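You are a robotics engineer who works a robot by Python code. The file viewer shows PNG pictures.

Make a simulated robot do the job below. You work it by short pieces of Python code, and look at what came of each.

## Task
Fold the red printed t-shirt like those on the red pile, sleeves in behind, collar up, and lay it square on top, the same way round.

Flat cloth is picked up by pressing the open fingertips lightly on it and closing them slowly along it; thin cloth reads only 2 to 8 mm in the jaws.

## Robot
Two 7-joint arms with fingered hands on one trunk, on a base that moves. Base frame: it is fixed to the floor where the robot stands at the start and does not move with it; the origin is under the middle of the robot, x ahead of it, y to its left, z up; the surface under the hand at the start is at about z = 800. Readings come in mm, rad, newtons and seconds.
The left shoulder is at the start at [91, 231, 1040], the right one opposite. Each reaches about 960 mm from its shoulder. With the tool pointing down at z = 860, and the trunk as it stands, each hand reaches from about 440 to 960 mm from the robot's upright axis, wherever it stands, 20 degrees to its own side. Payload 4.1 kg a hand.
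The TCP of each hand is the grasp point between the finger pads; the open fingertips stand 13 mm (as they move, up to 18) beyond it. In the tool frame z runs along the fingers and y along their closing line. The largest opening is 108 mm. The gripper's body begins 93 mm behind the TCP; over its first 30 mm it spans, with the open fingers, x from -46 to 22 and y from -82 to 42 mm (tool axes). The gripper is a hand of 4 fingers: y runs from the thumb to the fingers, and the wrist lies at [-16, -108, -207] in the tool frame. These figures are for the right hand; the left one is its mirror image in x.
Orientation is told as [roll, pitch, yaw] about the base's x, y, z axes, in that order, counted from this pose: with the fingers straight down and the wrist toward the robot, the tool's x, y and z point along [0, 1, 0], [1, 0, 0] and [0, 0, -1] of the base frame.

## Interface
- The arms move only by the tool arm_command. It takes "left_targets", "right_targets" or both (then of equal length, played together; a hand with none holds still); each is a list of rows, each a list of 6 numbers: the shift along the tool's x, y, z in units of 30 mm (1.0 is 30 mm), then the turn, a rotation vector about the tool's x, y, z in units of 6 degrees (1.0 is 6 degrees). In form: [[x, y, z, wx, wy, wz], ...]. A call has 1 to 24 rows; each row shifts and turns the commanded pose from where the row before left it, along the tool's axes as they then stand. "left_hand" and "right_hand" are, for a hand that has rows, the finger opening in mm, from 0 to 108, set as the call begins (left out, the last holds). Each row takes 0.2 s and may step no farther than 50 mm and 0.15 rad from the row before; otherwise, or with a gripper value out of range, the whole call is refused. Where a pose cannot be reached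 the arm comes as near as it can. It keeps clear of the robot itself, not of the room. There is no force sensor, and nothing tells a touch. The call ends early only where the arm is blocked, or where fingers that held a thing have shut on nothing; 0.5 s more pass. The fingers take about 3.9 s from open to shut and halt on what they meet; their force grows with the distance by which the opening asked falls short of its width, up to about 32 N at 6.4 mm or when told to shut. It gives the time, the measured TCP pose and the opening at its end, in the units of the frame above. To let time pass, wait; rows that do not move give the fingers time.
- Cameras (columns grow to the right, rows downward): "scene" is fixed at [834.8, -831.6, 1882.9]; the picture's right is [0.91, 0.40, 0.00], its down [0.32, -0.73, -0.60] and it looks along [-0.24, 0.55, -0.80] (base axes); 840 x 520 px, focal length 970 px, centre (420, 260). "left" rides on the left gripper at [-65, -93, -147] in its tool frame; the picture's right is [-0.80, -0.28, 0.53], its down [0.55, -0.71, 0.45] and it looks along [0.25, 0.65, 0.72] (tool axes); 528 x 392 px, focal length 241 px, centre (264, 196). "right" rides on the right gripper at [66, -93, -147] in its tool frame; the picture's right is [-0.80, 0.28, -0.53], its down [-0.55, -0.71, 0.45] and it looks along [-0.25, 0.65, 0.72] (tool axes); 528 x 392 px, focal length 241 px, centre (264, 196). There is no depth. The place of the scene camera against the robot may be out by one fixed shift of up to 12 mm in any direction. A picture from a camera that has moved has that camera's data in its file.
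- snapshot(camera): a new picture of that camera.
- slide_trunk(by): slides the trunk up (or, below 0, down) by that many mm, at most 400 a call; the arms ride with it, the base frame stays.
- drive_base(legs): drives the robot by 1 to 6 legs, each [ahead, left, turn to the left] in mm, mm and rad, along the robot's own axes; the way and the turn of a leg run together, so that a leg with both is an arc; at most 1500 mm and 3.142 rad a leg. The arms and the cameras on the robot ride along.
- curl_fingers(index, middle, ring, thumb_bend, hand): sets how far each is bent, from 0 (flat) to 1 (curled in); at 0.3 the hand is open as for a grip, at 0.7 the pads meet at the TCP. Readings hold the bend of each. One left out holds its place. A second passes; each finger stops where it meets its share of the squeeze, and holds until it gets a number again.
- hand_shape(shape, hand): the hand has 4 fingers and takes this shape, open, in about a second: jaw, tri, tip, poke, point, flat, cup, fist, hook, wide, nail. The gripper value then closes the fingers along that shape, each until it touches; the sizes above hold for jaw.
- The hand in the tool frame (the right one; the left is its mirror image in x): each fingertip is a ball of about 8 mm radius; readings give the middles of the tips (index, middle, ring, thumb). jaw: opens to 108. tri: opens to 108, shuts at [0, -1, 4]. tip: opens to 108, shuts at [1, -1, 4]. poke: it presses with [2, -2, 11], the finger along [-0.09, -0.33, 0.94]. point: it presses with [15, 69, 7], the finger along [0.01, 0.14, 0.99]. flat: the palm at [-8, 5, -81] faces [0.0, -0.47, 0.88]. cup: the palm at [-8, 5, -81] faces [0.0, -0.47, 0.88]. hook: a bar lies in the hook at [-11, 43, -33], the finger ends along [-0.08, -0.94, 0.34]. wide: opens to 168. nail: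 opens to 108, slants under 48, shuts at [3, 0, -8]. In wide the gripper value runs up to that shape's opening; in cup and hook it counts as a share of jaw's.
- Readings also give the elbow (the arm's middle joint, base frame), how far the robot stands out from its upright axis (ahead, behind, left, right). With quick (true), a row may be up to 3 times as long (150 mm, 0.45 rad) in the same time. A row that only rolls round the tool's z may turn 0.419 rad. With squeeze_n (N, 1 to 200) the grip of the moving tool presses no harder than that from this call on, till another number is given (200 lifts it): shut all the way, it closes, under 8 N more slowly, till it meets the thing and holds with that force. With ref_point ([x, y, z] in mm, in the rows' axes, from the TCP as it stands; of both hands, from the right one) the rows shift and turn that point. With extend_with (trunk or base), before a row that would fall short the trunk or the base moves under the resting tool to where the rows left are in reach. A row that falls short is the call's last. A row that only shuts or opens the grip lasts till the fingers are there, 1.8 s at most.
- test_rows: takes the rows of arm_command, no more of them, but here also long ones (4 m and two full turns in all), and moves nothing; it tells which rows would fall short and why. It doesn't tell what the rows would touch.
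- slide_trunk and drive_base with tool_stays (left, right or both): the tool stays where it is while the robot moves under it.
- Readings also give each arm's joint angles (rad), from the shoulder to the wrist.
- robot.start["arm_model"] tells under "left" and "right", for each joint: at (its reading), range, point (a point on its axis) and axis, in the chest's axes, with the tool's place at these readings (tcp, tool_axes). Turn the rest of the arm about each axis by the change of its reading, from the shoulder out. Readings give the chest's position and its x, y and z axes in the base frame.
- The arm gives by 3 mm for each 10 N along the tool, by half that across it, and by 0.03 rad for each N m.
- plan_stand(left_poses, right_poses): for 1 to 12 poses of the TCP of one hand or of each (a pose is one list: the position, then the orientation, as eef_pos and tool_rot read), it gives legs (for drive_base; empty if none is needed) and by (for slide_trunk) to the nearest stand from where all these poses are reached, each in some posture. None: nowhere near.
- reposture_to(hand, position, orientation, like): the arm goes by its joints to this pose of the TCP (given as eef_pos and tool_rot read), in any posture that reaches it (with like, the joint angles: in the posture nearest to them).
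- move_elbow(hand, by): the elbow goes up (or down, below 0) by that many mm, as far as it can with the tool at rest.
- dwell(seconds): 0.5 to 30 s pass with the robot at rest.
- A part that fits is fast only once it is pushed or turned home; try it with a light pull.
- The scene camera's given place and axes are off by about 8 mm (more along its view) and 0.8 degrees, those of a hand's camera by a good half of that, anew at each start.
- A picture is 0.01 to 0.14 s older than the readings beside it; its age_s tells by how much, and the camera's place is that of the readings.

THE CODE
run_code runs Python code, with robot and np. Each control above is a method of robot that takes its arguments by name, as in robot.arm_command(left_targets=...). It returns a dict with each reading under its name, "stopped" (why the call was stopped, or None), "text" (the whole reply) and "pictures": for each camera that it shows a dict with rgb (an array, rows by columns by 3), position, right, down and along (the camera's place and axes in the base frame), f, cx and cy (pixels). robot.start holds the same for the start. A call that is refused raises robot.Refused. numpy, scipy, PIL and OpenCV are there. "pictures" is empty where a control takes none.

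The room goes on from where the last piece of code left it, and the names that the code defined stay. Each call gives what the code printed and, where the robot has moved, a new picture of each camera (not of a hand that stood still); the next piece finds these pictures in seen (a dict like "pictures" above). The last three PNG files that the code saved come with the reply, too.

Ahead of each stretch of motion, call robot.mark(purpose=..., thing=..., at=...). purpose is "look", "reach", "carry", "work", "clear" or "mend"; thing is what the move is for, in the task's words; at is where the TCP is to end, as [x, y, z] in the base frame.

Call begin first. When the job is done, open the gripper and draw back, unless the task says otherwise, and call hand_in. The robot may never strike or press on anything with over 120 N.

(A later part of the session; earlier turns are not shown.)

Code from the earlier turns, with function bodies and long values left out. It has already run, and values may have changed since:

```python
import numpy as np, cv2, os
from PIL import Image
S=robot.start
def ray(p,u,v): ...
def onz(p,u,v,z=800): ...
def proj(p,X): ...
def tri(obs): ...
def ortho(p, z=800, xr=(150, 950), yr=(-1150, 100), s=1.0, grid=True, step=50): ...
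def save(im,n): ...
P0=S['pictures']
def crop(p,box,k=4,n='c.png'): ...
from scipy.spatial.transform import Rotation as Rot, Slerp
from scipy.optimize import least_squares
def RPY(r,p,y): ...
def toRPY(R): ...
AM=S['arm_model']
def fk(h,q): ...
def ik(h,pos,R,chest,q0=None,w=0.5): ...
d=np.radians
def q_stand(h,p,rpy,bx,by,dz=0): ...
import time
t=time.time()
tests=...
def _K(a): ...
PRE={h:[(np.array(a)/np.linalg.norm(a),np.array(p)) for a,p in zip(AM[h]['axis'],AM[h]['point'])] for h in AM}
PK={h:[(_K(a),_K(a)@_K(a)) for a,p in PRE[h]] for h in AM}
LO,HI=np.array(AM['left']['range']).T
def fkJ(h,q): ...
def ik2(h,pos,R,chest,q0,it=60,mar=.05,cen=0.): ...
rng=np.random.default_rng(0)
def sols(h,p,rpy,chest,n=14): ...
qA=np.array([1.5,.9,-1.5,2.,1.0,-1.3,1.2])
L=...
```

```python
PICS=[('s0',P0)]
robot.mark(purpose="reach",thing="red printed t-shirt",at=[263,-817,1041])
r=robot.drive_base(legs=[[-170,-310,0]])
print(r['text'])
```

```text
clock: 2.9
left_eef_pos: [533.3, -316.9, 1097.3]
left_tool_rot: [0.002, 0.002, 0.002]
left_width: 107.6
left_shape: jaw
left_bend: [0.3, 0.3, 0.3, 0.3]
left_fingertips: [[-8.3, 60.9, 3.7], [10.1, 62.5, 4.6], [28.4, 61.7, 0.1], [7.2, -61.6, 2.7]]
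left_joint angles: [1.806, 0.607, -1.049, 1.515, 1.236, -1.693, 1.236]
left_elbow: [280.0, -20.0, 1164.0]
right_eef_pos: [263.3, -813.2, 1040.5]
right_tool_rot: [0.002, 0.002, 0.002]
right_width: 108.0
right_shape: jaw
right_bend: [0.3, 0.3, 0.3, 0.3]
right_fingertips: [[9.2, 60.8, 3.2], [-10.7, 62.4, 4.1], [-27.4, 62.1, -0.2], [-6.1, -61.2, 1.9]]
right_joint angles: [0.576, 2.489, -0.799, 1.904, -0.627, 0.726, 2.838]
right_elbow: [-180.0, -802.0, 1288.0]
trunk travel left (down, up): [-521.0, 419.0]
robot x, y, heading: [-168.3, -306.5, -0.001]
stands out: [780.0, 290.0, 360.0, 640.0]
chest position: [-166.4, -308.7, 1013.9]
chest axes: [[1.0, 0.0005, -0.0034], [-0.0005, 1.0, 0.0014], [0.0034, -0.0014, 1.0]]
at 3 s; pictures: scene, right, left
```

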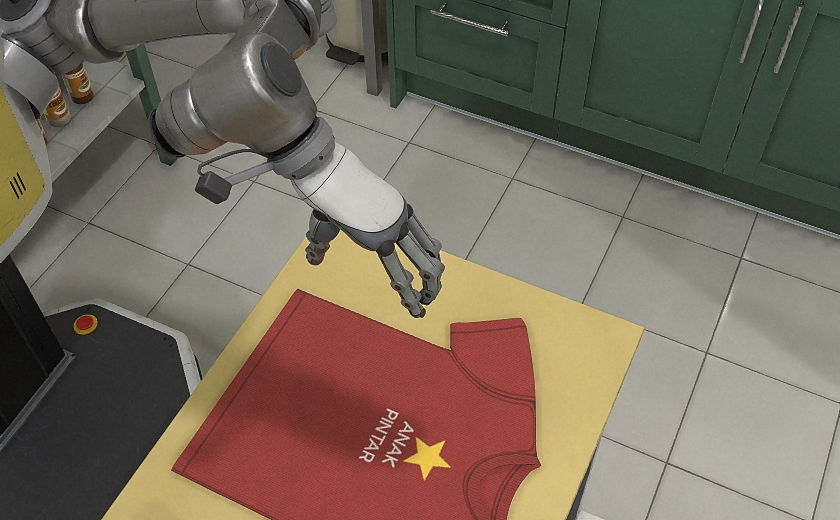

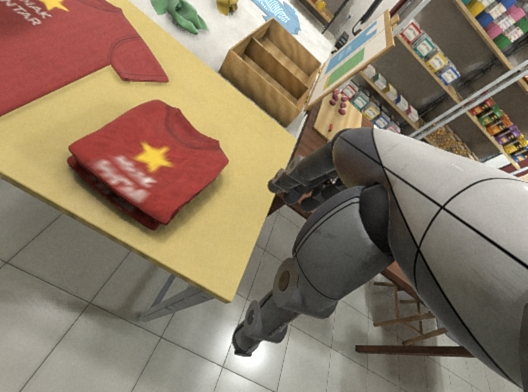

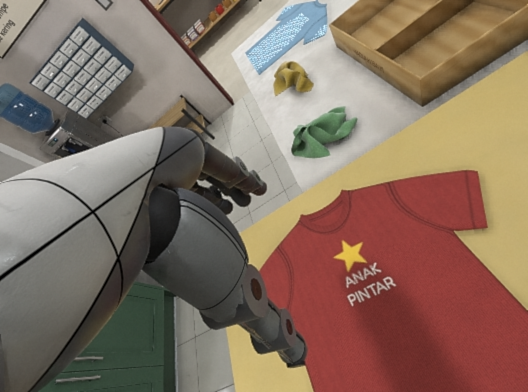

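```python
P1=dict(seen);PICS.append(('s1',P1));ST=r
crop(P1['right'],(40,70,260,250),6,'c1.png')
crop(P1['left'],(230,140,528,392),4,'c2.png')
save(ortho(P1['right'],z=835,xr=(280,620),yr=(-860,-520),s=3,step=20),'c3.png')
```

```text
at 3 s; pictures: c1.png, c2.png, c3.png
```

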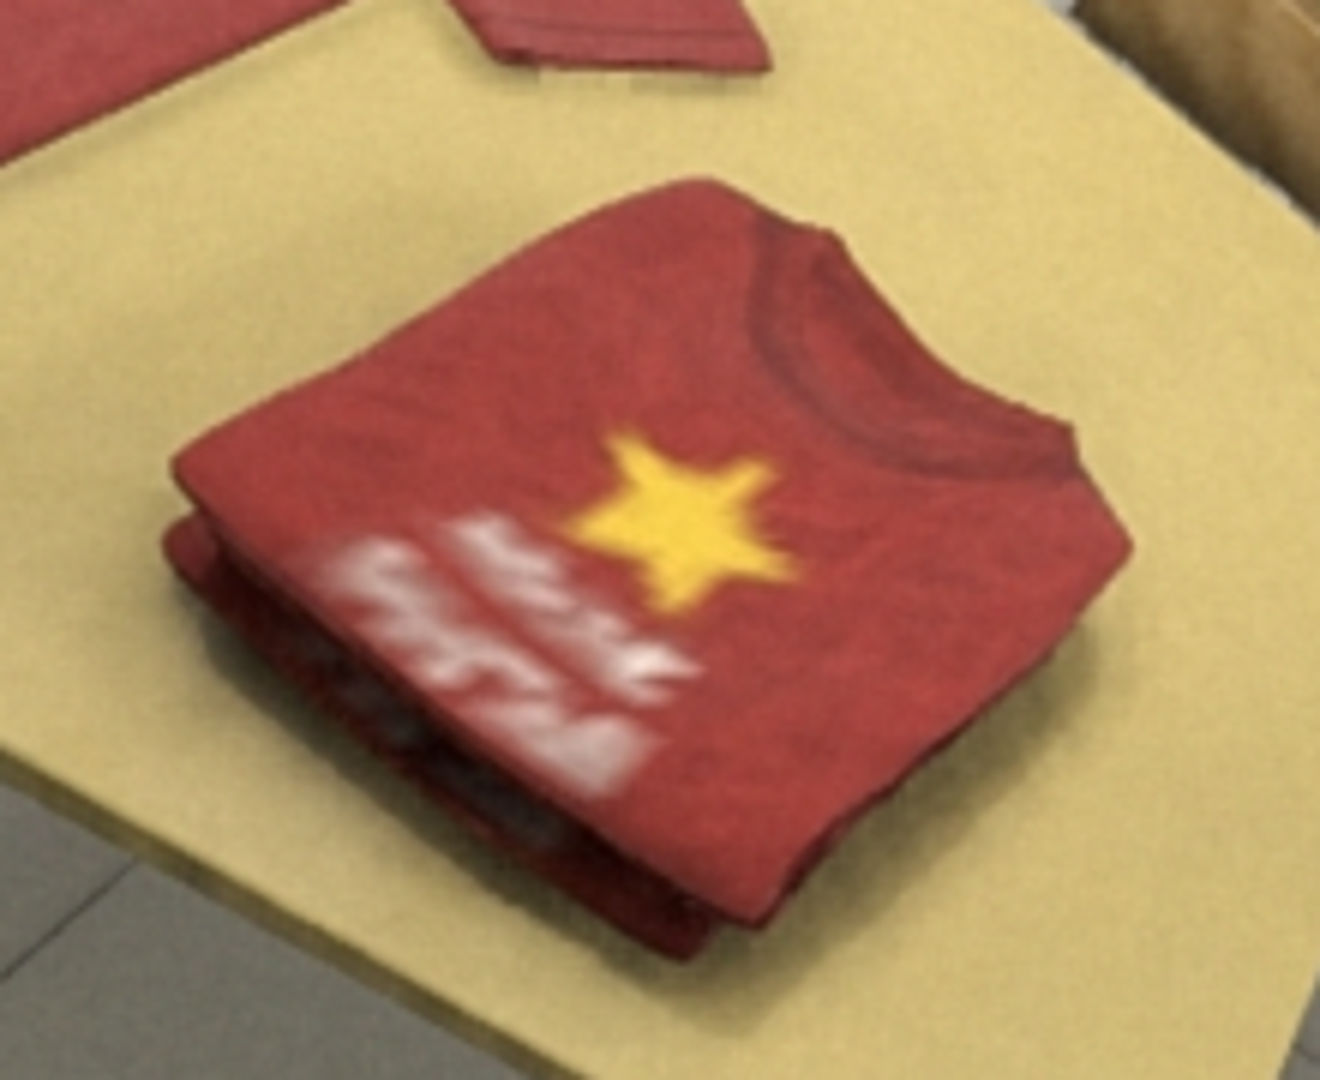

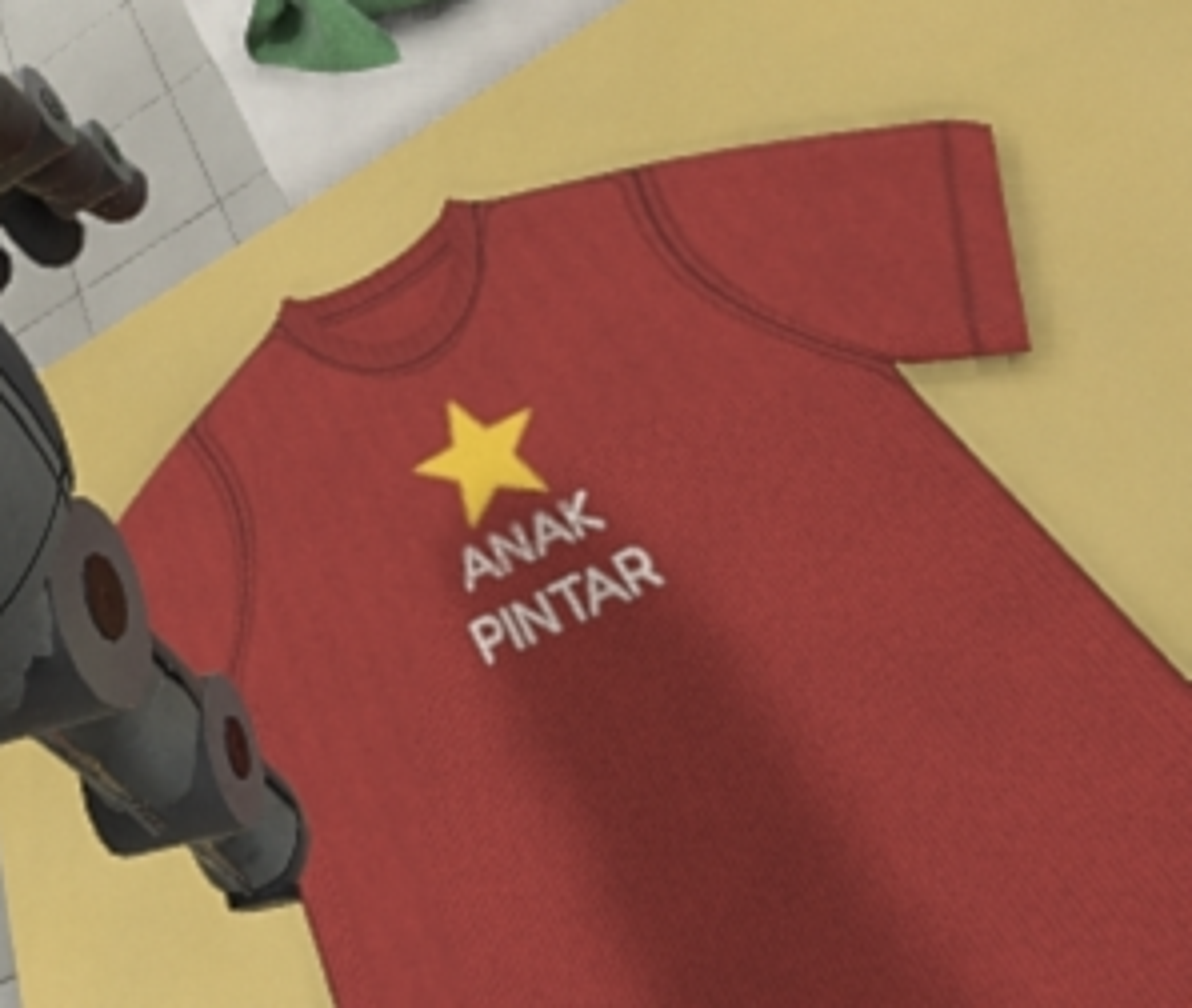

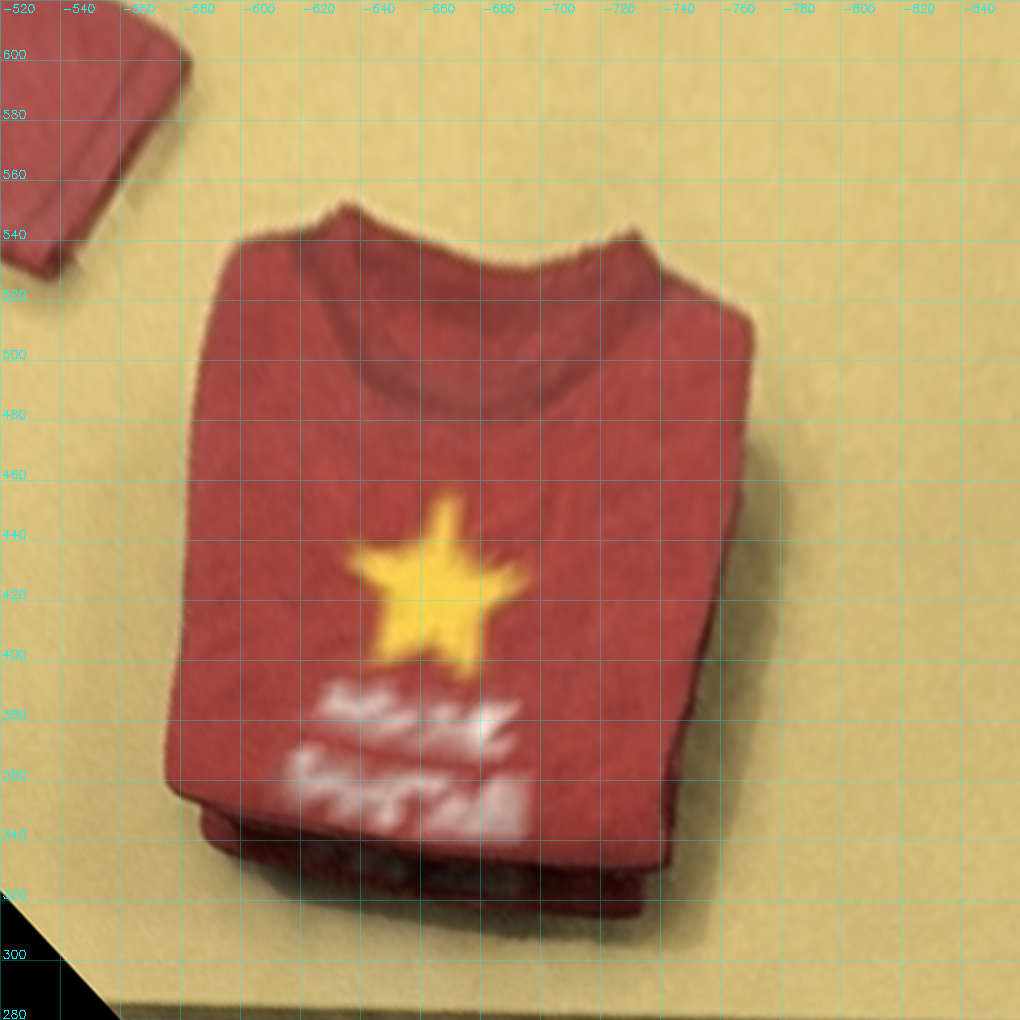

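```python
def tiles(items,n,half=12,k=10,cols=6):
    T=[]
    for nm,p,u,v in items:
        u0,v0=int(round(u))-half,int(round(v))-half
        im=Image.fromarray(p['rgb']).crop((u0,v0,u0+2*half,v0+2*half)).resize((2*half*k,2*half*k),Image.BICUBIC)
        a=np.array(im);cv2.drawMarker(a,(int((u-u0)*k),int((v-v0)*k)),(0,255,255),cv2.MARKER_CROSS,14,1)
        cv2.putText(a,nm,(3,14),0,.5,(0,0,255),2);T.append(a)
    while len(T)%cols:T.append(np.zeros_like(T[0]))
    save(np.vstack([np.hstack(T[i:i+cols]) for i in range(0,len(T),cols)]),n)
OB={ # name: list of (set,cam,u,v)
'hemL':[(0,'scene',298,289)],
'hemR':[(0,'scene',171.5,470),(0,'right',117,361)],
'slvLa':[(0,'scene',521.8,318.3),(0,'right',19,51),(0,'left',449.5,318.5)],
'slvLb':[(0,'scene',450.5,323.5),(0,'right',1.5,91.5)],
'pitL':[(0,'scene',450.5,350),(0,'right',37,104.5)],
'colL':[(0,'scene',540.5,465.5),(0,'right',160.5,100.3),(1,'left',302,214.2)],
'colR':[(0,'right',203,131.5),(1,'left',342,189.5)],
'slvRa':[(0,'right',256.7,213),(1,'left',477.7,171.2),(1,'right',169,81.7)],
'slvRb':[(0,'right',221,232),(1,'left',487.5,227.7),(1,'right',123.5,80.7)],
'pitR':[(0,'right',207.5,215.5),(1,'left',454,230.5),(1,'right',111,64.5)],
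'tabFL':[(0,'scene',644,327),(0,'right',64,7.5),(0,'left',353.5,246)],
'starT':[(0,'scene',451.5,467),(0,'right',156.5,140.5),(1,'left',342.5,239.7)],
'starL':[(0,'scene',446,440),(0,'right',132,136.5),(1,'left',333,257.7)],
'starR':[(0,'scene',424.5,481),(0,'right',164,158),(1,'left',363.5,241.5)],
'starBL':[(0,'scene',416.5,436.5),(0,'right',126,152.5),(1,'left',348,272.2)],
'starBR':[(0,'scene',402.5,461.5),(0,'right',146,165.5),(1,'left',367.5,263)],
}
it=[(f'{k} {s}{c[0]}',PICS[s][1][c],u,v) for k,o in OB.items() for s,c,u,v in o]
tiles(it[:24],'c1.png');tiles(it[24:],'c2.png')
```

```text
at 3 s; pictures: c1.png, c2.png
```

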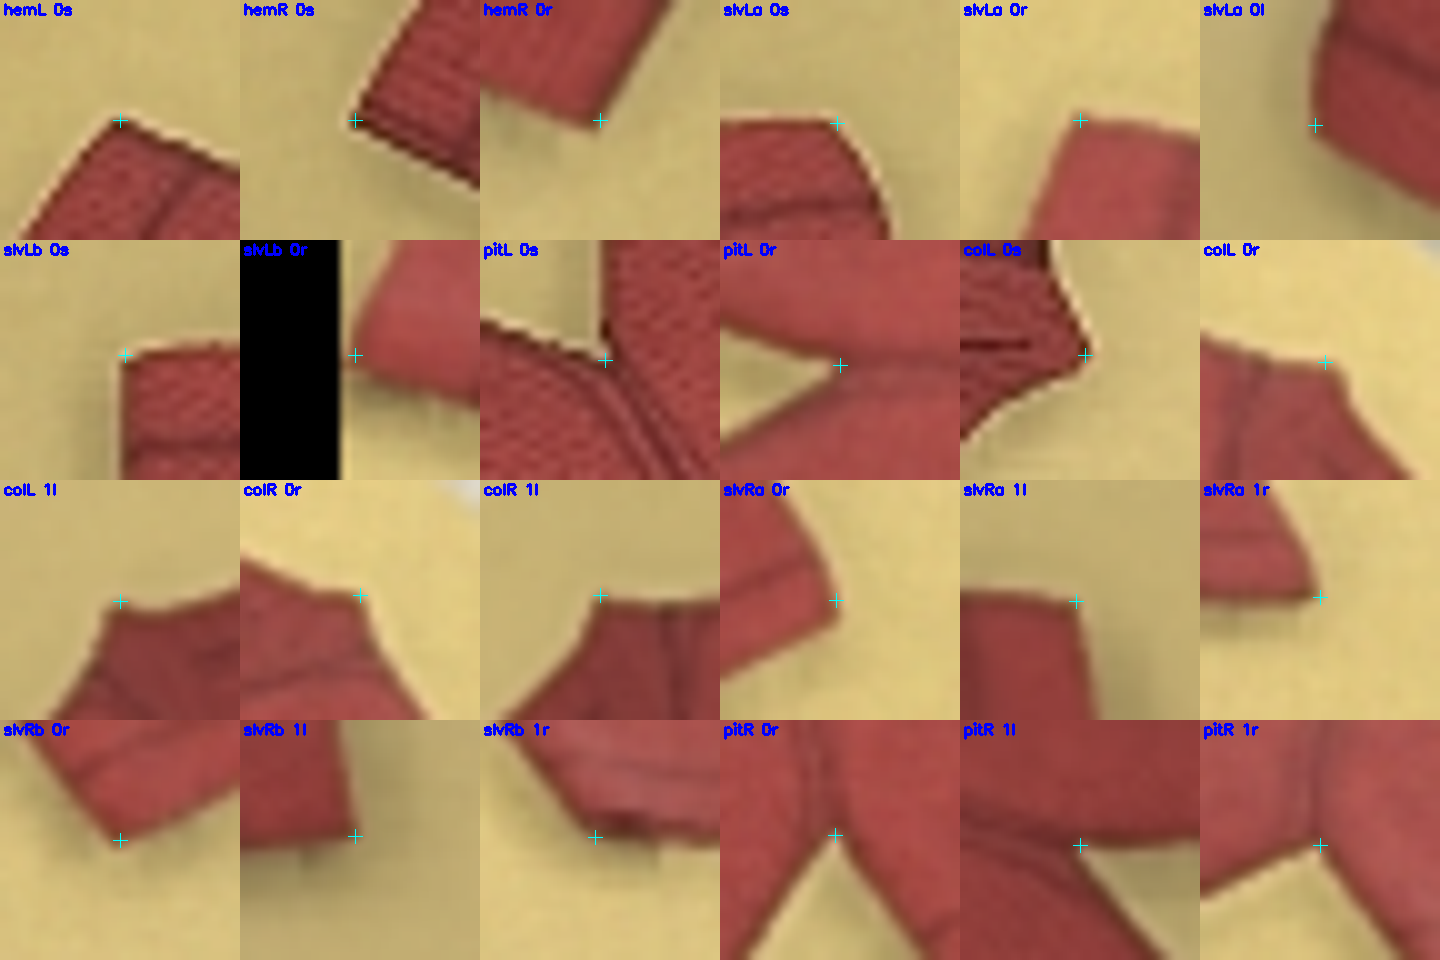

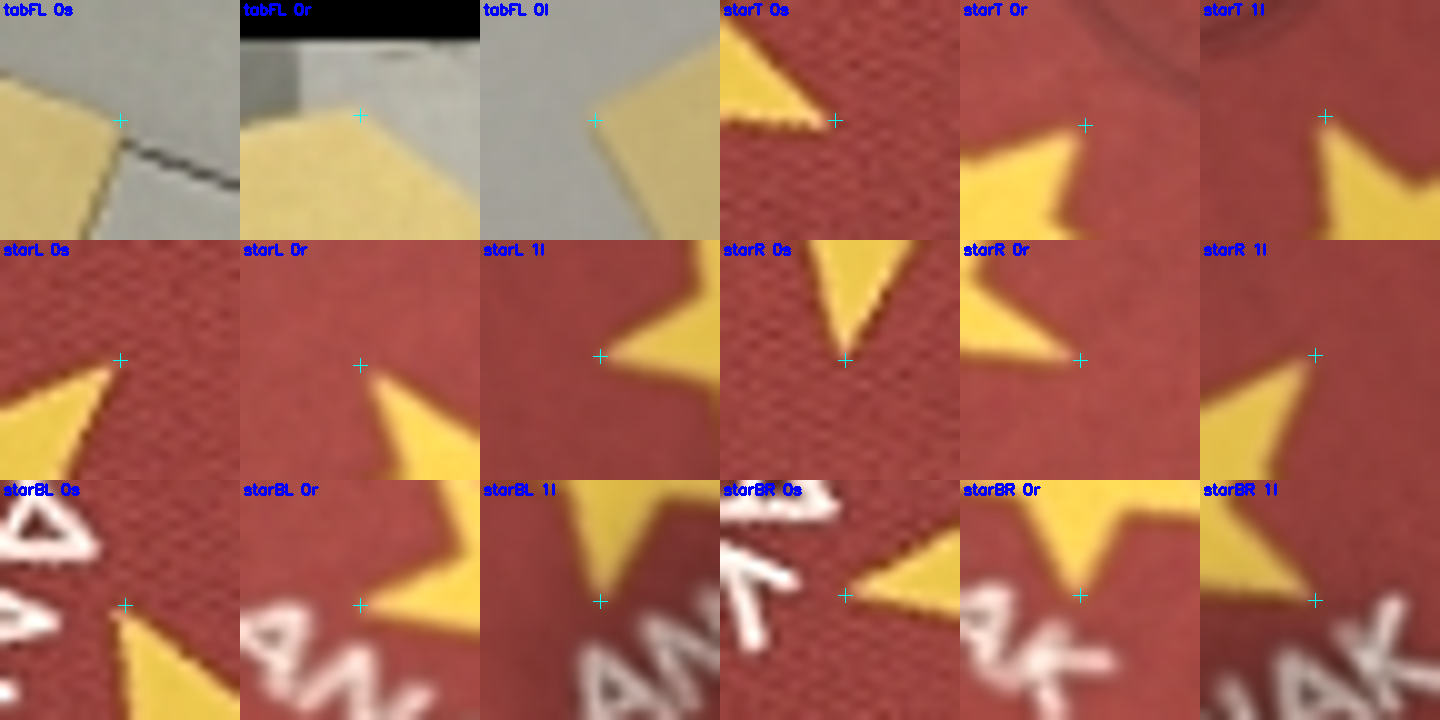

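```python
OB['hemR'][1]=(0,'right',116.7,361.8);OB['slvRa'][0]=(0,'right',257,214.5);OB['colL'][2]=(1,'left',301.2,214.3);OB['colL'][1]=(0,'right',161.3,100.5);OB['slvLa'][1]=(0,'right',18.6,50.6);OB['slvLa'][2]=(0,'left',449.3,319.2);OB['starBL'][0]=(0,'scene',415.8,436.3)
OB['slvRa'][2]=(1,'right',168.7,82);OB['tabFL'][2]=(0,'left',353,245.5)
CAL={c:np.zeros(6) for c in ('scene','right','left')}
def cal(p,c,x=None):
    x=CAL[c] if x is None else x
    M=np.stack([p['right'],p['down'],p['along']],1).astype(float)
    U,_,Vt=np.linalg.svd(M);M=U@Vt
    q=dict(p);q['position']=np.array(p['position'],float)+M@x[:3]
    M=M@Rot.from_rotvec(x[3:]).as_matrix()
    q['right'],q['down'],q['along']=M.T
    return q
FIX=[] # (set,cam,u,v,X)
FREE=set()
def bundle(verbose=True,z0=800,zs=8):
    global ZT,PT
    names=list(OB);X0=[]
    for n in names:
        s,c,u,v=OB[n][0];X0.append(onz(PICS[s][1][c],u,v,800) if n not in FREE else tri([(PICS[s][1][c],u,v) for s,c,u,v in OB[n]])[0])
    cams=list(CAL)
    def f(x):
        C={c:x[6*i:6*i+6] for i,c in enumerate(cams)};zt=x[18];X=x[19:].reshape(-1,3);r=[];cc={}
        def g(s,c):
            if (s,c) not in cc: cc[s,c]=cal(PICS[s][1][c],c,C[c])
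            return cc[s,c]
        for n,Xi in zip(names,X):
            for s,c,u,v in OB[n]: r+=list((proj(g(s,c),Xi)-[u,v])/.6)
            if n not in FREE: r.append((Xi[2]-zt)/.3 if n.startswith('tab') else (Xi[2]-zt-5)/2.5)
        for s,c,u,v,Xi in FIX: r+=list((proj(g(s,c),Xi)-[u,v])/1.)
        r+=list(C['scene'][:3]/10)+list(C['scene'][3:]/d(.7))
        for c in ('right','left'): r+=list(C[c][:3]/3.5)+list(C[c][3:]/d(.4))
        r.append((zt-z0)/zs)
        return np.array(r)
    o=least_squares(f,np.r_[np.zeros(18),800,np.ravel(X0)],x_scale='jac',loss='soft_l1')
    for i,c in enumerate(cams):CAL[c]=o.x[6*i:6*i+6]
    ZT=o.x[18];PT=dict(zip(names,o.x[19:].reshape(-1,3)))
    sd=np.sqrt(np.diag(np.linalg.inv(o.jac.T@o.jac)))
    if verbose:
        for c in cams:print(c,CAL[c][:3].round(1),np.degrees(CAL[c][3:]).round(2))
        print('ZT',ZT.round(1),'+-',sd[18].round(1),'cost',o.cost)
        for n in names:print(n,PT[n].round(1),[(proj(cal(PICS[s][1][c],c),PT[n])-[u,v]).round(1).tolist() for s,c,u,v in OB[n]])
bundle()
def tipsW(st,h):
    R=RPY(*st[h+'_tool_rot']);return np.array(st[h+'_eef_pos'])+np.array(st[h+'_fingertips'])@R.T
it=[]
for s,st,h in [(0,S,'left'),(0,S,'right'),(1,ST,'left')]:
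    for i,X in enumerate(tipsW(st,h)):
        u,v=proj(cal(PICS[s][1]['scene'],'scene'),X);it.append((f'{s}{h[0]}{i}',PICS[s][1]['scene'],u,v));print(s,h,i,round(u,1),round(v,1))
tiles(it,'c1.png',half=18,k=8,cols=4)
```

```text
scene [ -2.3 -11.6   3.3] [ 0.42 -0.87 -0.37]
right [ 0.1  4.  -1.5] [-0.22  0.15 -0.23]
left [-1.2 -2.5  3.5] [ 0.19 -0.12 -0.04]
ZT 801.0 +- 3.4 cost 11.293932678235374
hemL [ 340.6 -183.1  806. ] [[-0.0, 0.0]]
hemR [ 332.9 -483.3  806.8] [[-0.1, 0.1], [-0.1, -0.1]]
slvLa [ 638.3 -101.3  805.4] [[-0.2, -0.2], [0.9, -0.1], [-0.2, 0.4]]
slvLb [ 555.9 -151.3  809. ] [[0.1, 0.4], [-0.2, 0.0]]
pitL [ 571.2 -186.6  805.3] [[-0.0, -0.2], [0.1, 0.0]]
colL [ 736.1 -292.2  805. ] [[0.2, -0.4], [0.5, 0.2], [0.2, 0.1]]
colR [ 733.5 -392.2  805.4] [[0.2, -0.2], [0.1, 0.2]]
slvRa [ 626.4 -577.5  805.5] [[0.2, 0.1], [-0.1, 0.1], [0.0, -0.1]]
slvRb [ 548.6 -526.1  804.8] [[-0.1, 0.4], [-0.0, -0.9], [-0.5, -0.1]]
pitR [ 564.1 -490.3  805.7] [[0.3, -0.4], [0.1, 0.3], [-0.1, 0.1]]
tabFL [792.  -44.9 801. ] [[0.0, 0.3], [-0.5, 0.0], [-0.0, -0.1]]
starT [ 639.2 -340.3  807.1] [[-0.1, 0.2], [-0.3, 0.1], [-0.3, -0.2]]
starL [ 618.3 -308.3  805.2] [[0.1, -0.4], [0.6, 0.3], [-0.1, 0.1]]
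starR [ 616.8 -370.1  806.2] [[-0.2, 0.3], [-0.1, -0.3], [-0.2, 0.1]]
starBL [ 582.8 -320.3  806.5] [[0.1, 0.0], [-0.2, -0.1], [0.2, -0.1]]
starBR [ 582.  -357.1  805.9] [[0.1, -0.2], [-0.3, 0.2], [0.2, -0.5]]
0 left 0 671.8 156.1
0 left 1 677.4 146.2
0 left 2 681.8 132.7
0 left 3 572.7 115.3
0 right 0 252.7 441.1
0 right 1 243.7 459.3
0 right 2 233.6 472.0
0 right 3 138.1 407.3
1 left 0 421.0 309.9
1 left 1 430.0 297.1
1 left 2 436.7 280.8
1 left 3 319.4 257.9
at 3 s; pictures: c1.png
```

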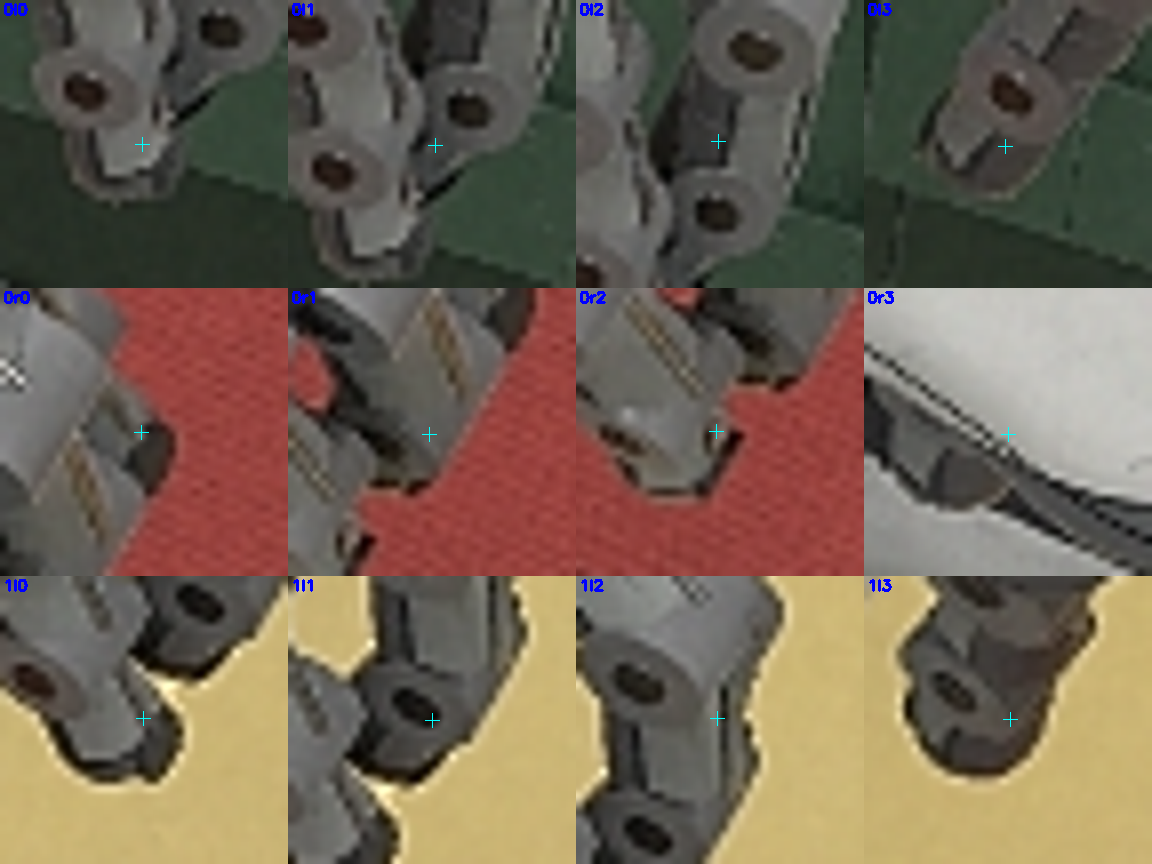

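```python
FIX=[(0,'scene',669.3,155.6,tipsW(S,'left')[0]),(0,'scene',568.9,115.3,tipsW(S,'left')[3]),(1,'scene',417.9,310.8,tipsW(ST,'left')[0]),(1,'scene',315.4,257.9,tipsW(ST,'left')[3]),(0,'scene',228.8,472.5,tipsW(S,'right')[2])]
def starc(p,box):
    a=p['rgb'][box[1]:box[3],box[0]:box[2]].astype(float);m=(a[...,1]>140)&(a[...,0]>200)&(a[...,2]<110)
    v,u=np.nonzero(m);return u.mean()+box[0]+.5,v.mean()+box[1]+.5
OB['pstar']=[(0,'right',*starc(P0['right'],(266,335,302,386))),(1,'right',*starc(P1['right'],(130,138,176,175)))]
OB['pFR']=[(0,'right',170+846/5,230+490/5),(1,'right',40+1132/6,70+545/6)]
FREE|={'pstar','pFR'}
bundle()
for c in ('scene',):save(ortho(cal(P1[c],c),z=805,xr=(280,820),yr=(-620,-20),s=1.7),'c1.png')
save(ortho(cal(P1['right'],'right'),z=PT['pstar'][2],xr=(280,620),yr=(-860,-520),s=3,step=20),'c3.png')
```

```text
scene [  1.9 -12.5   5. ] [ 0.38 -0.9  -0.36]
right [-1.2  0.8  0.2] [-0.21  0.18 -0.29]
left [-2.5 -2.9  5.9] [ 0.22 -0.23 -0.05]
ZT 800.3 +- 2.7 cost 13.96963319768629
hemL [ 343.8 -181.1  805.3] [[-0.0, -0.0]]
hemR [ 336.  -481.3  806.3] [[-0.1, 0.2], [-0.2, -0.2]]
slvLa [641.2 -99.2 804.7] [[-0.2, -0.2], [1.0, -0.1], [-0.2, 0.4]]
slvLb [ 558.8 -149.1  808.1] [[0.1, 0.3], [-0.2, 0.0]]
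pitL [ 574.1 -184.5  804.5] [[-0.0, -0.2], [0.1, 0.0]]
colL [ 739.  -290.   804.4] [[0.2, -0.5], [0.5, 0.2], [0.3, 0.1]]
colR [ 736.7 -390.   804.8] [[0.2, -0.2], [0.1, 0.2]]
slvRa [ 629.4 -575.3  805. ] [[0.1, 0.2], [-0.1, 0.1], [0.1, -0.1]]
slvRb [ 551.6 -524.   804.2] [[-0.2, 0.5], [-0.0, -0.9], [-0.4, -0.1]]
pitR [ 567.  -488.2  805.1] [[0.2, -0.4], [0.1, 0.3], [0.0, 0.1]]
tabFL [794.9 -42.8 800.4] [[0.0, 0.3], [-0.3, -0.0], [0.0, -0.1]]
starT [ 642.2 -338.1  806.5] [[-0.1, 0.2], [-0.3, 0.1], [-0.3, -0.2]]
starL [ 621.3 -306.2  804.5] [[0.1, -0.4], [0.6, 0.4], [-0.1, 0.1]]
starR [ 619.8 -367.9  805.6] [[-0.2, 0.3], [-0.1, -0.2], [-0.3, 0.1]]
starBL [ 585.8 -318.2  805.8] [[0.0, 0.1], [-0.2, -0.1], [0.2, -0.1]]
starBR [ 585.  -355.   805.2] [[0.1, -0.2], [-0.3, 0.2], [0.2, -0.6]]
pstar [ 403.  -672.4  855.5] [[-0.0, 0.0], [0.0, -0.0]]
pFR [ 483.8 -770.6  859.9] [[0.5, -0.3], [-0.5, 0.3]]
at 3 s; pictures: c1.png, c3.png
```

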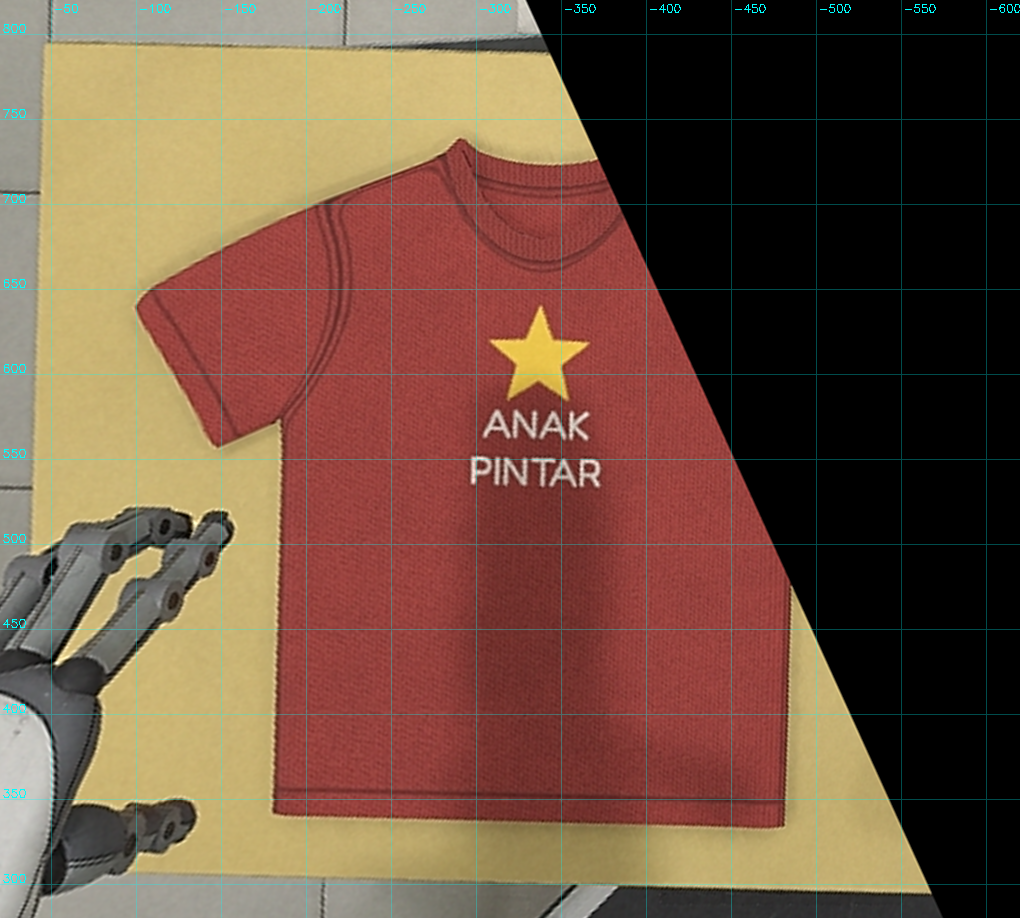

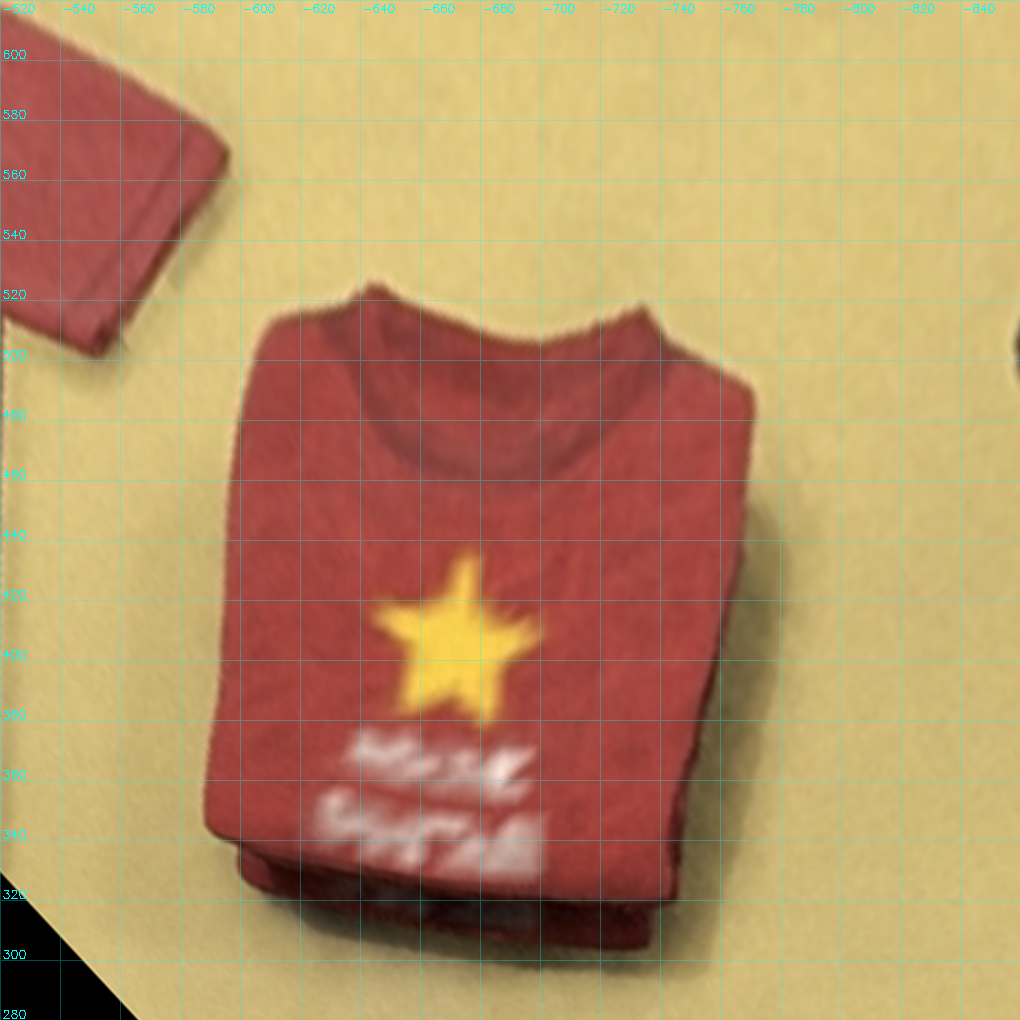

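```python
def pose(p,yaw=0,pitch=0,roll=0): return (np.array(p,float),RPY(d(roll),d(pitch),d(yaw)))
CMD={}
def sync(st,hands=('left','right')):
    for h in hands: CMD[h]=(np.array(st[h+'_eef_pos'],float),RPY(*st[h+'_tool_rot']))
def rows_of(h,poses,start=None):
    p,R=CMD[h] if start is None else start;out=[]
    for q,Q in poses:
        out.append([*map(float,R.T@(q-p)/30),*map(float,Rot.from_matrix(R.T@Q).as_rotvec()/d(6))]);p,R=q,Q
    return out
from scipy.interpolate import PchipInterpolator,CubicSpline
def path(way,n,ease=.25,t=None):
    P=np.array([w[0] for w in way]);Rs=Rot.from_matrix([w[1] for w in way])
    if t is None:
        seg=np.linalg.norm(np.diff(P,axis=0),axis=1)+1e-3+200*np.array([(Rs[i].inv()*Rs[i+1]).magnitude() for i in range(len(way)-1)])
        t=np.r_[0,np.cumsum(seg)]
    t=np.array(t,float)/t[-1]
    m=(np.arange(n)+.5)/n;v=np.minimum(1,np.minimum(m,1-m)/max(ease,1e-6))**.7;s=np.clip(np.cumsum(v)/v.sum(),0,1)
    return list(zip(PchipInterpolator(t,P)(s),Slerp(t,Rs)(s).as_matrix()))
def steps(h,poses):
    r=np.array(rows_of(h,poses));return round(np.linalg.norm(r[:,:3],axis=1).max()*30,1),round(np.linalg.norm(r[:,3:],axis=1).max()*d(6),3)
def test(**kw):
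    return robot.test_rows(**{h+'_targets':rows_of(h,v) for h,v in kw.items()})['text']
def brief(st):
    print('t',st['clock'],'stopped',st['stopped'],'trunk',st['chest position'])
    for h in ('left','right'):
        e=np.array(st[h+'_eef_pos'])
        print(h,e,'err',(e-CMD[h][0]).round(1),'rpy',np.degrees(st[h+'_tool_rot']).round(1),'w',st[h+'_width'],'tipz',(tipsW(st,h)[:,2]-8).round(1),'q',np.round(st[h+'_joint angles'],2))
def go(left=None,right=None,lw=None,rw=None,show=True,**kw):
    global ST
    a={}
    if left is not None:a['left_targets']=rows_of('left',left)
    if right is not None:a['right_targets']=rows_of('right',right)
    if lw is not None:a['left_hand']=lw
    if rw is not None:a['right_hand']=rw
    ST=robot.arm_command(**a,**kw)
    if left is not None:CMD['left']=left[-1]
    if right is not None:CMD['right']=right[-1]
    if show:brief(ST)
    if ST['stopped'] or 'short' in ST['text']:print(ST['text'])
    return ST
def sim(h,poses,q,chest,show=True):
    out=[]
    for p,R in poses:
        q,e,el=ik2(h,p,R,np.array(chest,float),q,cen=.25,it=40)
        mg=np.minimum(q-LO,HI-q)
        out.append(f"{mg.min():.2f}j{mg.argmin()+1}" if e<1.5 else f"X{e:.0f}")
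    if show:print(h,' '.join(out),q.round(2))
    return q
sync(ST)
for cz in (1014,1060,1110):
  for yw in (20,30):
    W=[pose((400,-455,1000),yw),pose((385,-455,900),yw),pose((371,-455,815),yw),pose((385,-450,900),yw),pose((380,-440,1000),yw),pose((360,-425,1100),yw),pose((330,-415,1185),yw),pose((430,-415,1070),yw*.7),pose((560,-415,940),yw*.3),pose((710,-415,820),0),pose((760,-415,820),0)]
    print(cz,yw,end=' ');sim('right',W,qA,[-166,-309,cz])
```

```text
1014 20 right 0.23j4 0.10j4 0.07j4 0.10j4 0.17j4 0.29j4 0.42j4 0.43j4 0.73j4 0.93j2 X15 [ 1.6   0.26 -1.62  0.43  1.56 -0.88  0.59]
1014 30 right 0.26j4 0.13j4 0.09j4 0.13j4 0.20j4 0.31j4 0.44j4 0.44j4 0.74j4 0.93j2 X15 [ 1.6   0.26 -1.62  0.43  1.56 -0.88  0.59]
1060 20 right 0.18j4 0.10j4 0.10j4 0.10j4 0.12j4 0.20j4 0.30j4 0.36j4 0.71j4 0.90j2 X18 [ 1.54  0.26 -1.68  0.46  1.55 -0.81  0.64]
1060 30 right 0.21j4 0.12j4 0.12j4 0.12j4 0.15j4 0.23j4 0.32j4 0.37j4 0.71j4 0.90j2 X18 [ 1.54  0.26 -1.68  0.46  1.55 -0.81  0.65]
1110 20 right 0.15j4 0.11j4 0.16j4 0.12j4 0.09j4 0.13j4 0.19j4 0.30j4 0.71j4 0.85j2 X25 [ 1.47  0.18 -1.71  0.32  1.62 -0.74  0.57]
1110 30 right 0.18j4 0.14j4 0.17j4 0.14j4 0.12j4 0.15j4 0.21j4 0.31j4 0.71j4 0.85j2 X25 [ 1.47  0.18 -1.71  0.32  1.62 -0.74  0.57]
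at 3 s; pictures: none, as the robot has not moved
```

```python
tp=pose((400,-457,1000),25)
q,e,el=ik2('right',*tp,np.array(ST['chest position']),qA,cen=.5);print(q.round(2),e,el)
robot.mark(purpose="reach",thing="hem of the red printed t-shirt",at=[400,-457,1000])
ST=robot.reposture_to(hand='right',position=tp[0].tolist(),orientation=toRPY(tp[1]).tolist(),like=q.tolist())
sync(ST);brief(ST)
```

```text
[ 1.68  1.3  -1.23  2.27  1.44 -1.19  1.02] 0.045769165755872906 [ 151.90182395 -820.17523194 1163.02525649]
t 6.8 stopped None trunk [-165.4, -308.2, 1013.5]
left [ 533.1 -317.3 1097.5] err [0. 0. 0.] rpy [0.1 0.1 0.1] w 107.6 tipz [1085.7 1084.8 1089.3 1086.9] q [ 1.81  0.61 -1.05  1.52  1.24 -1.7   1.24]
right [ 399.9 -457.  1000.4] err [0. 0. 0.] rpy [-0.1  0.2 24.8] w 108.0 tipz [988.9 988.1 992.4 990.8] q [ 1.65  1.29 -1.17  2.28  1.44 -1.23  1.02]
at 7 s; pictures: scene, right
```

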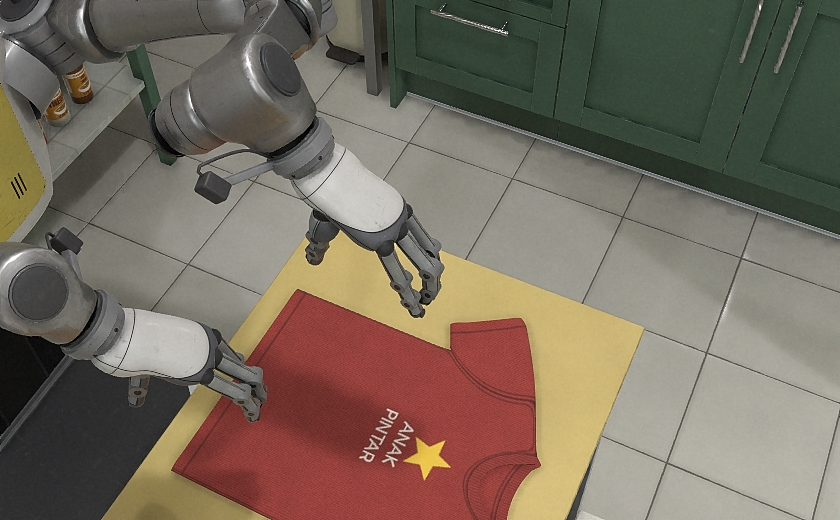

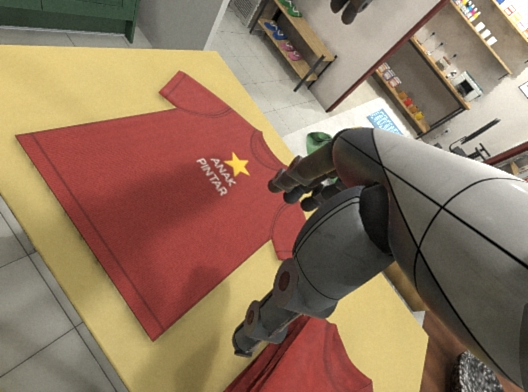

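```python
P2=dict(seen);PICS.append(('s2',P2))
pr=cal(P2['right'],'right')
it=[]
for n in ['hemL','hemR','slvLa','slvLb','pitL','colL','tabFL','starT','starL','starR','starBL','starBR']:
    u,v=proj(pr,PT[n]);it.append((n,P2['right'],u,v));print(n,round(u,1),round(v,1))
tiles(it,'c1.png')
GL=(376,-210);GR=(370,-454)
pl=path([CMD['left'],pose((440,-235,1000),-15),pose((378,-210,880),-25),pose((*GL,835),-25)],16)
prr=path([CMD['right'],pose((378,-455,900),25),pose((*GR,835),25)],16)
print(steps('left',pl),steps('right',prr));print(test(left=pl,right=prr))
print(test(left=[pl[7],pl[-1],pose((*GL,812),-25)],right=[prr[7],prr[-1],pose((*GR,812),25)]))
```

```text
hemL 15.7 134.0
hemR 153.3 341.3
slvLa 179.6 70.3
slvLb 158.6 92.1
pitL 176.4 107.2
colL 262.3 131.5
tabFL 216.4 51.5
starT 248.7 160.0
starL 232.0 151.1
starR 250.3 175.6
starBL 223.2 161.0
starBR 234.4 176.8
(np.float64(27.8), np.float64(0.042)) (np.float64(13.3), np.float64(0.001))
every row is in reach
left fingertips at the last pose, as now bent (base frame): [[426.0, -243.0, 832.0], [435.0, -226.0, 832.0], [443.0, -210.0, 836.0], [323.0, -177.0, 834.0]]
right fingertips at the last pose, as now bent (base frame): [[422.0, -419.0, 831.0], [431.0, -436.0, 831.0], [439.0, -452.0, 835.0], [318.0, -486.0, 832.0]]
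every row is in reach
left fingertips at the last pose, as now bent (base frame): [[426.0, -243.0, 809.0], [435.0, -226.0, 809.0], [443.0, -210.0, 813.0], [323.0, -177.0, 811.0]]
right fingertips at the last pose, as now bent (base frame): [[422.0, -419.0, 808.0], [431.0, -436.0, 808.0], [439.0, -452.0, 812.0], [318.0, -486.0, 809.0]]
at 7 s; pictures: scene, c1.png
```

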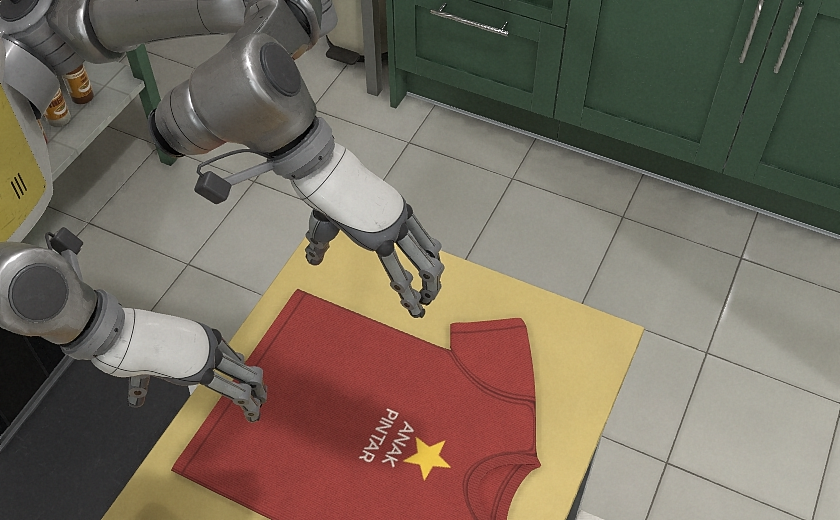

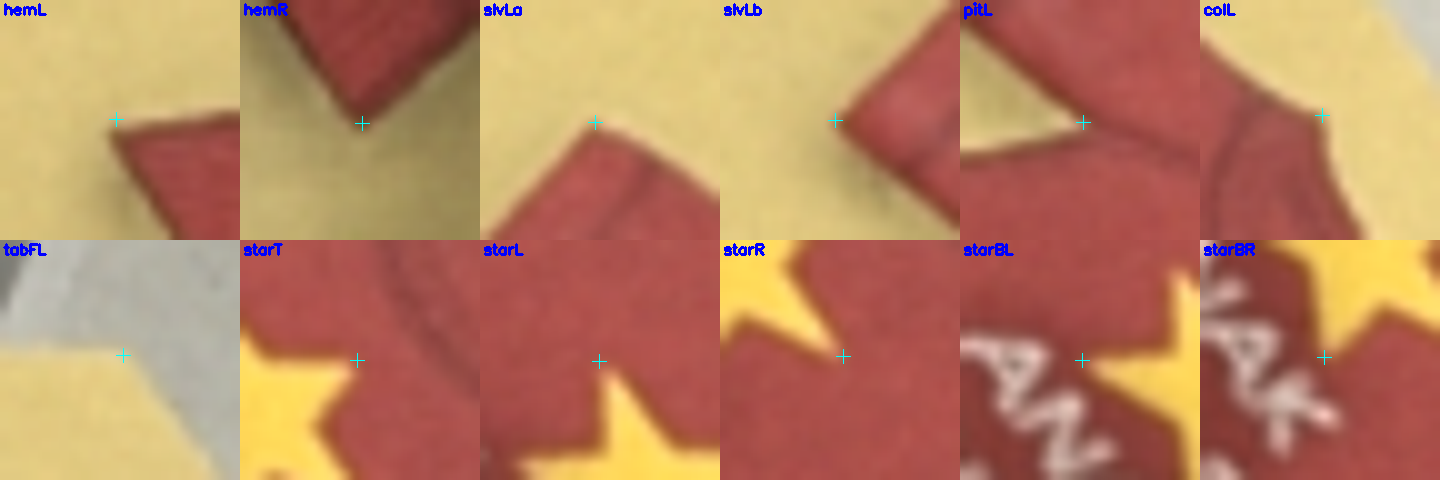

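```python
for n,(u,v) in {'hemL':(14.9,135.3),'hemR':(153.3,342.0),'slvLa':(179.5,70.3),'pitL':(177.3,107.8),'colL':(262.3,131.5),'tabFL':(216.6,50.8),'starT':(249.3,160.4),'starL':(232.4,151.4),'starR':(250.3,175.8),'starBL':(223.4,161.7),'starBR':(234.5,177.5)}.items(): OB[n].append((2,'right',u,v))
bundle(False);print(ZT,PT['hemL'],PT['hemR'])
robot.mark(purpose="reach",thing="hem of the red printed t-shirt",at=[370,-454,835])
go(pl,prr,42,42);print(ST['left_fingertips'],ST['right_fingertips'])
```

```text
800.9477826077612 [ 344.12711842 -181.37699581  804.42993396] [ 337.16379069 -481.84337114  806.73366844]
t 11.1 stopped None trunk [-166.0, -307.4, 1014.9]
left [ 375.3 -208.8  835.6] err [-0.7  1.2  0.6] rpy [ -0.1   0.3 -24.8] w 40.3 tipz [823.5 823.7 827.1 824.8] q [ 1.14  1.01 -1.06  2.41  0.9  -1.4   1.2 ]
right [ 370.4 -453.2  834.7] err [ 0.4  0.8 -0.3] rpy [ 0.  -0.3 25.2] w 42.8 tipz [823.5 822.6 826.5 823.6] q [ 1.3   1.24 -1.32  2.46  0.89 -1.13  1.24]
[[-9.4, 27.3, 4.0], [9.8, 28.4, 3.7], [27.2, 29.0, 0.3], [1.8, -29.2, 2.9]] [[9.3, 28.0, 3.3], [-9.9, 29.0, 4.2], [-27.5, 28.9, 0.3], [-2.5, -29.1, 3.0]]
at 11 s; pictures: scene, right, left
```

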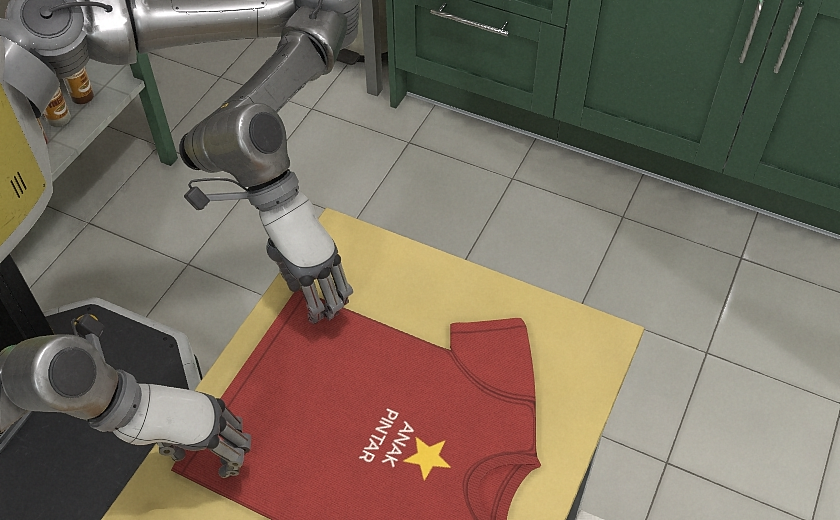

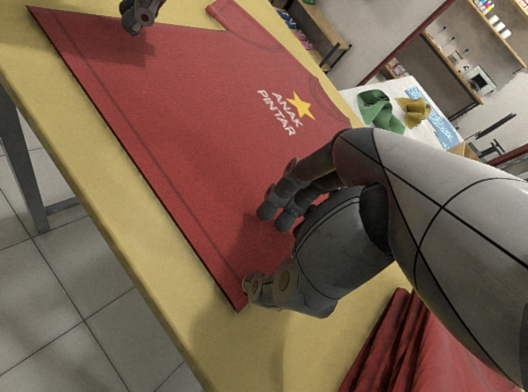

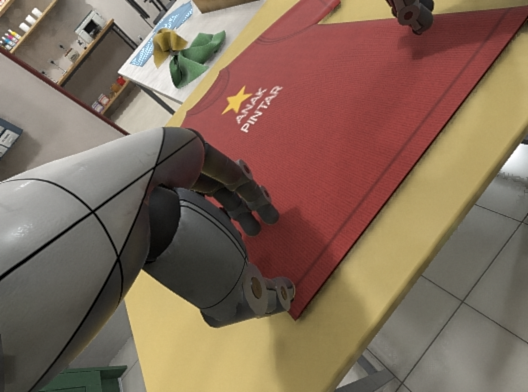

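```python
P3=dict(seen);PICS.append(('s3',P3))
crop(P3['right'],(130,160,330,340),6,'c1.png')
it=[]
for c in ('right','left'):
  pr=cal(P3[c],c)
  for n in ['hemL','hemR','slvLb','pitL','pitR','starT','starL','starR','starBL','starBR']:
    u,v=proj(pr,PT[n])
    if 0<u<528 and 0<v<392: it.append((n+c[0],P3[c],u,v));print(c,n,round(u,1),round(v,1))
tiles(it,'c2.png')
```

```text
right hemL 25.4 4.8
right hemR 238.9 312.4
right slvLb 205.7 7.5
right pitL 227.0 29.6
right pitR 351.4 194.7
right starT 311.7 103.1
right starL 292.6 90.1
right starR 316.1 120.1
right starBL 285.6 98.2
right starBR 300.1 117.9
left hemL 293.5 318.3
left slvLb 168.6 213.7
left pitL 183.0 189.1
left pitR 316.3 22.9
left starT 226.0 96.6
left starL 220.7 115.3
left starR 245.0 84.3
left starBL 236.7 112.8
left starBR 252.7 93.6
at 11 s; pictures: c1.png, c2.png
```

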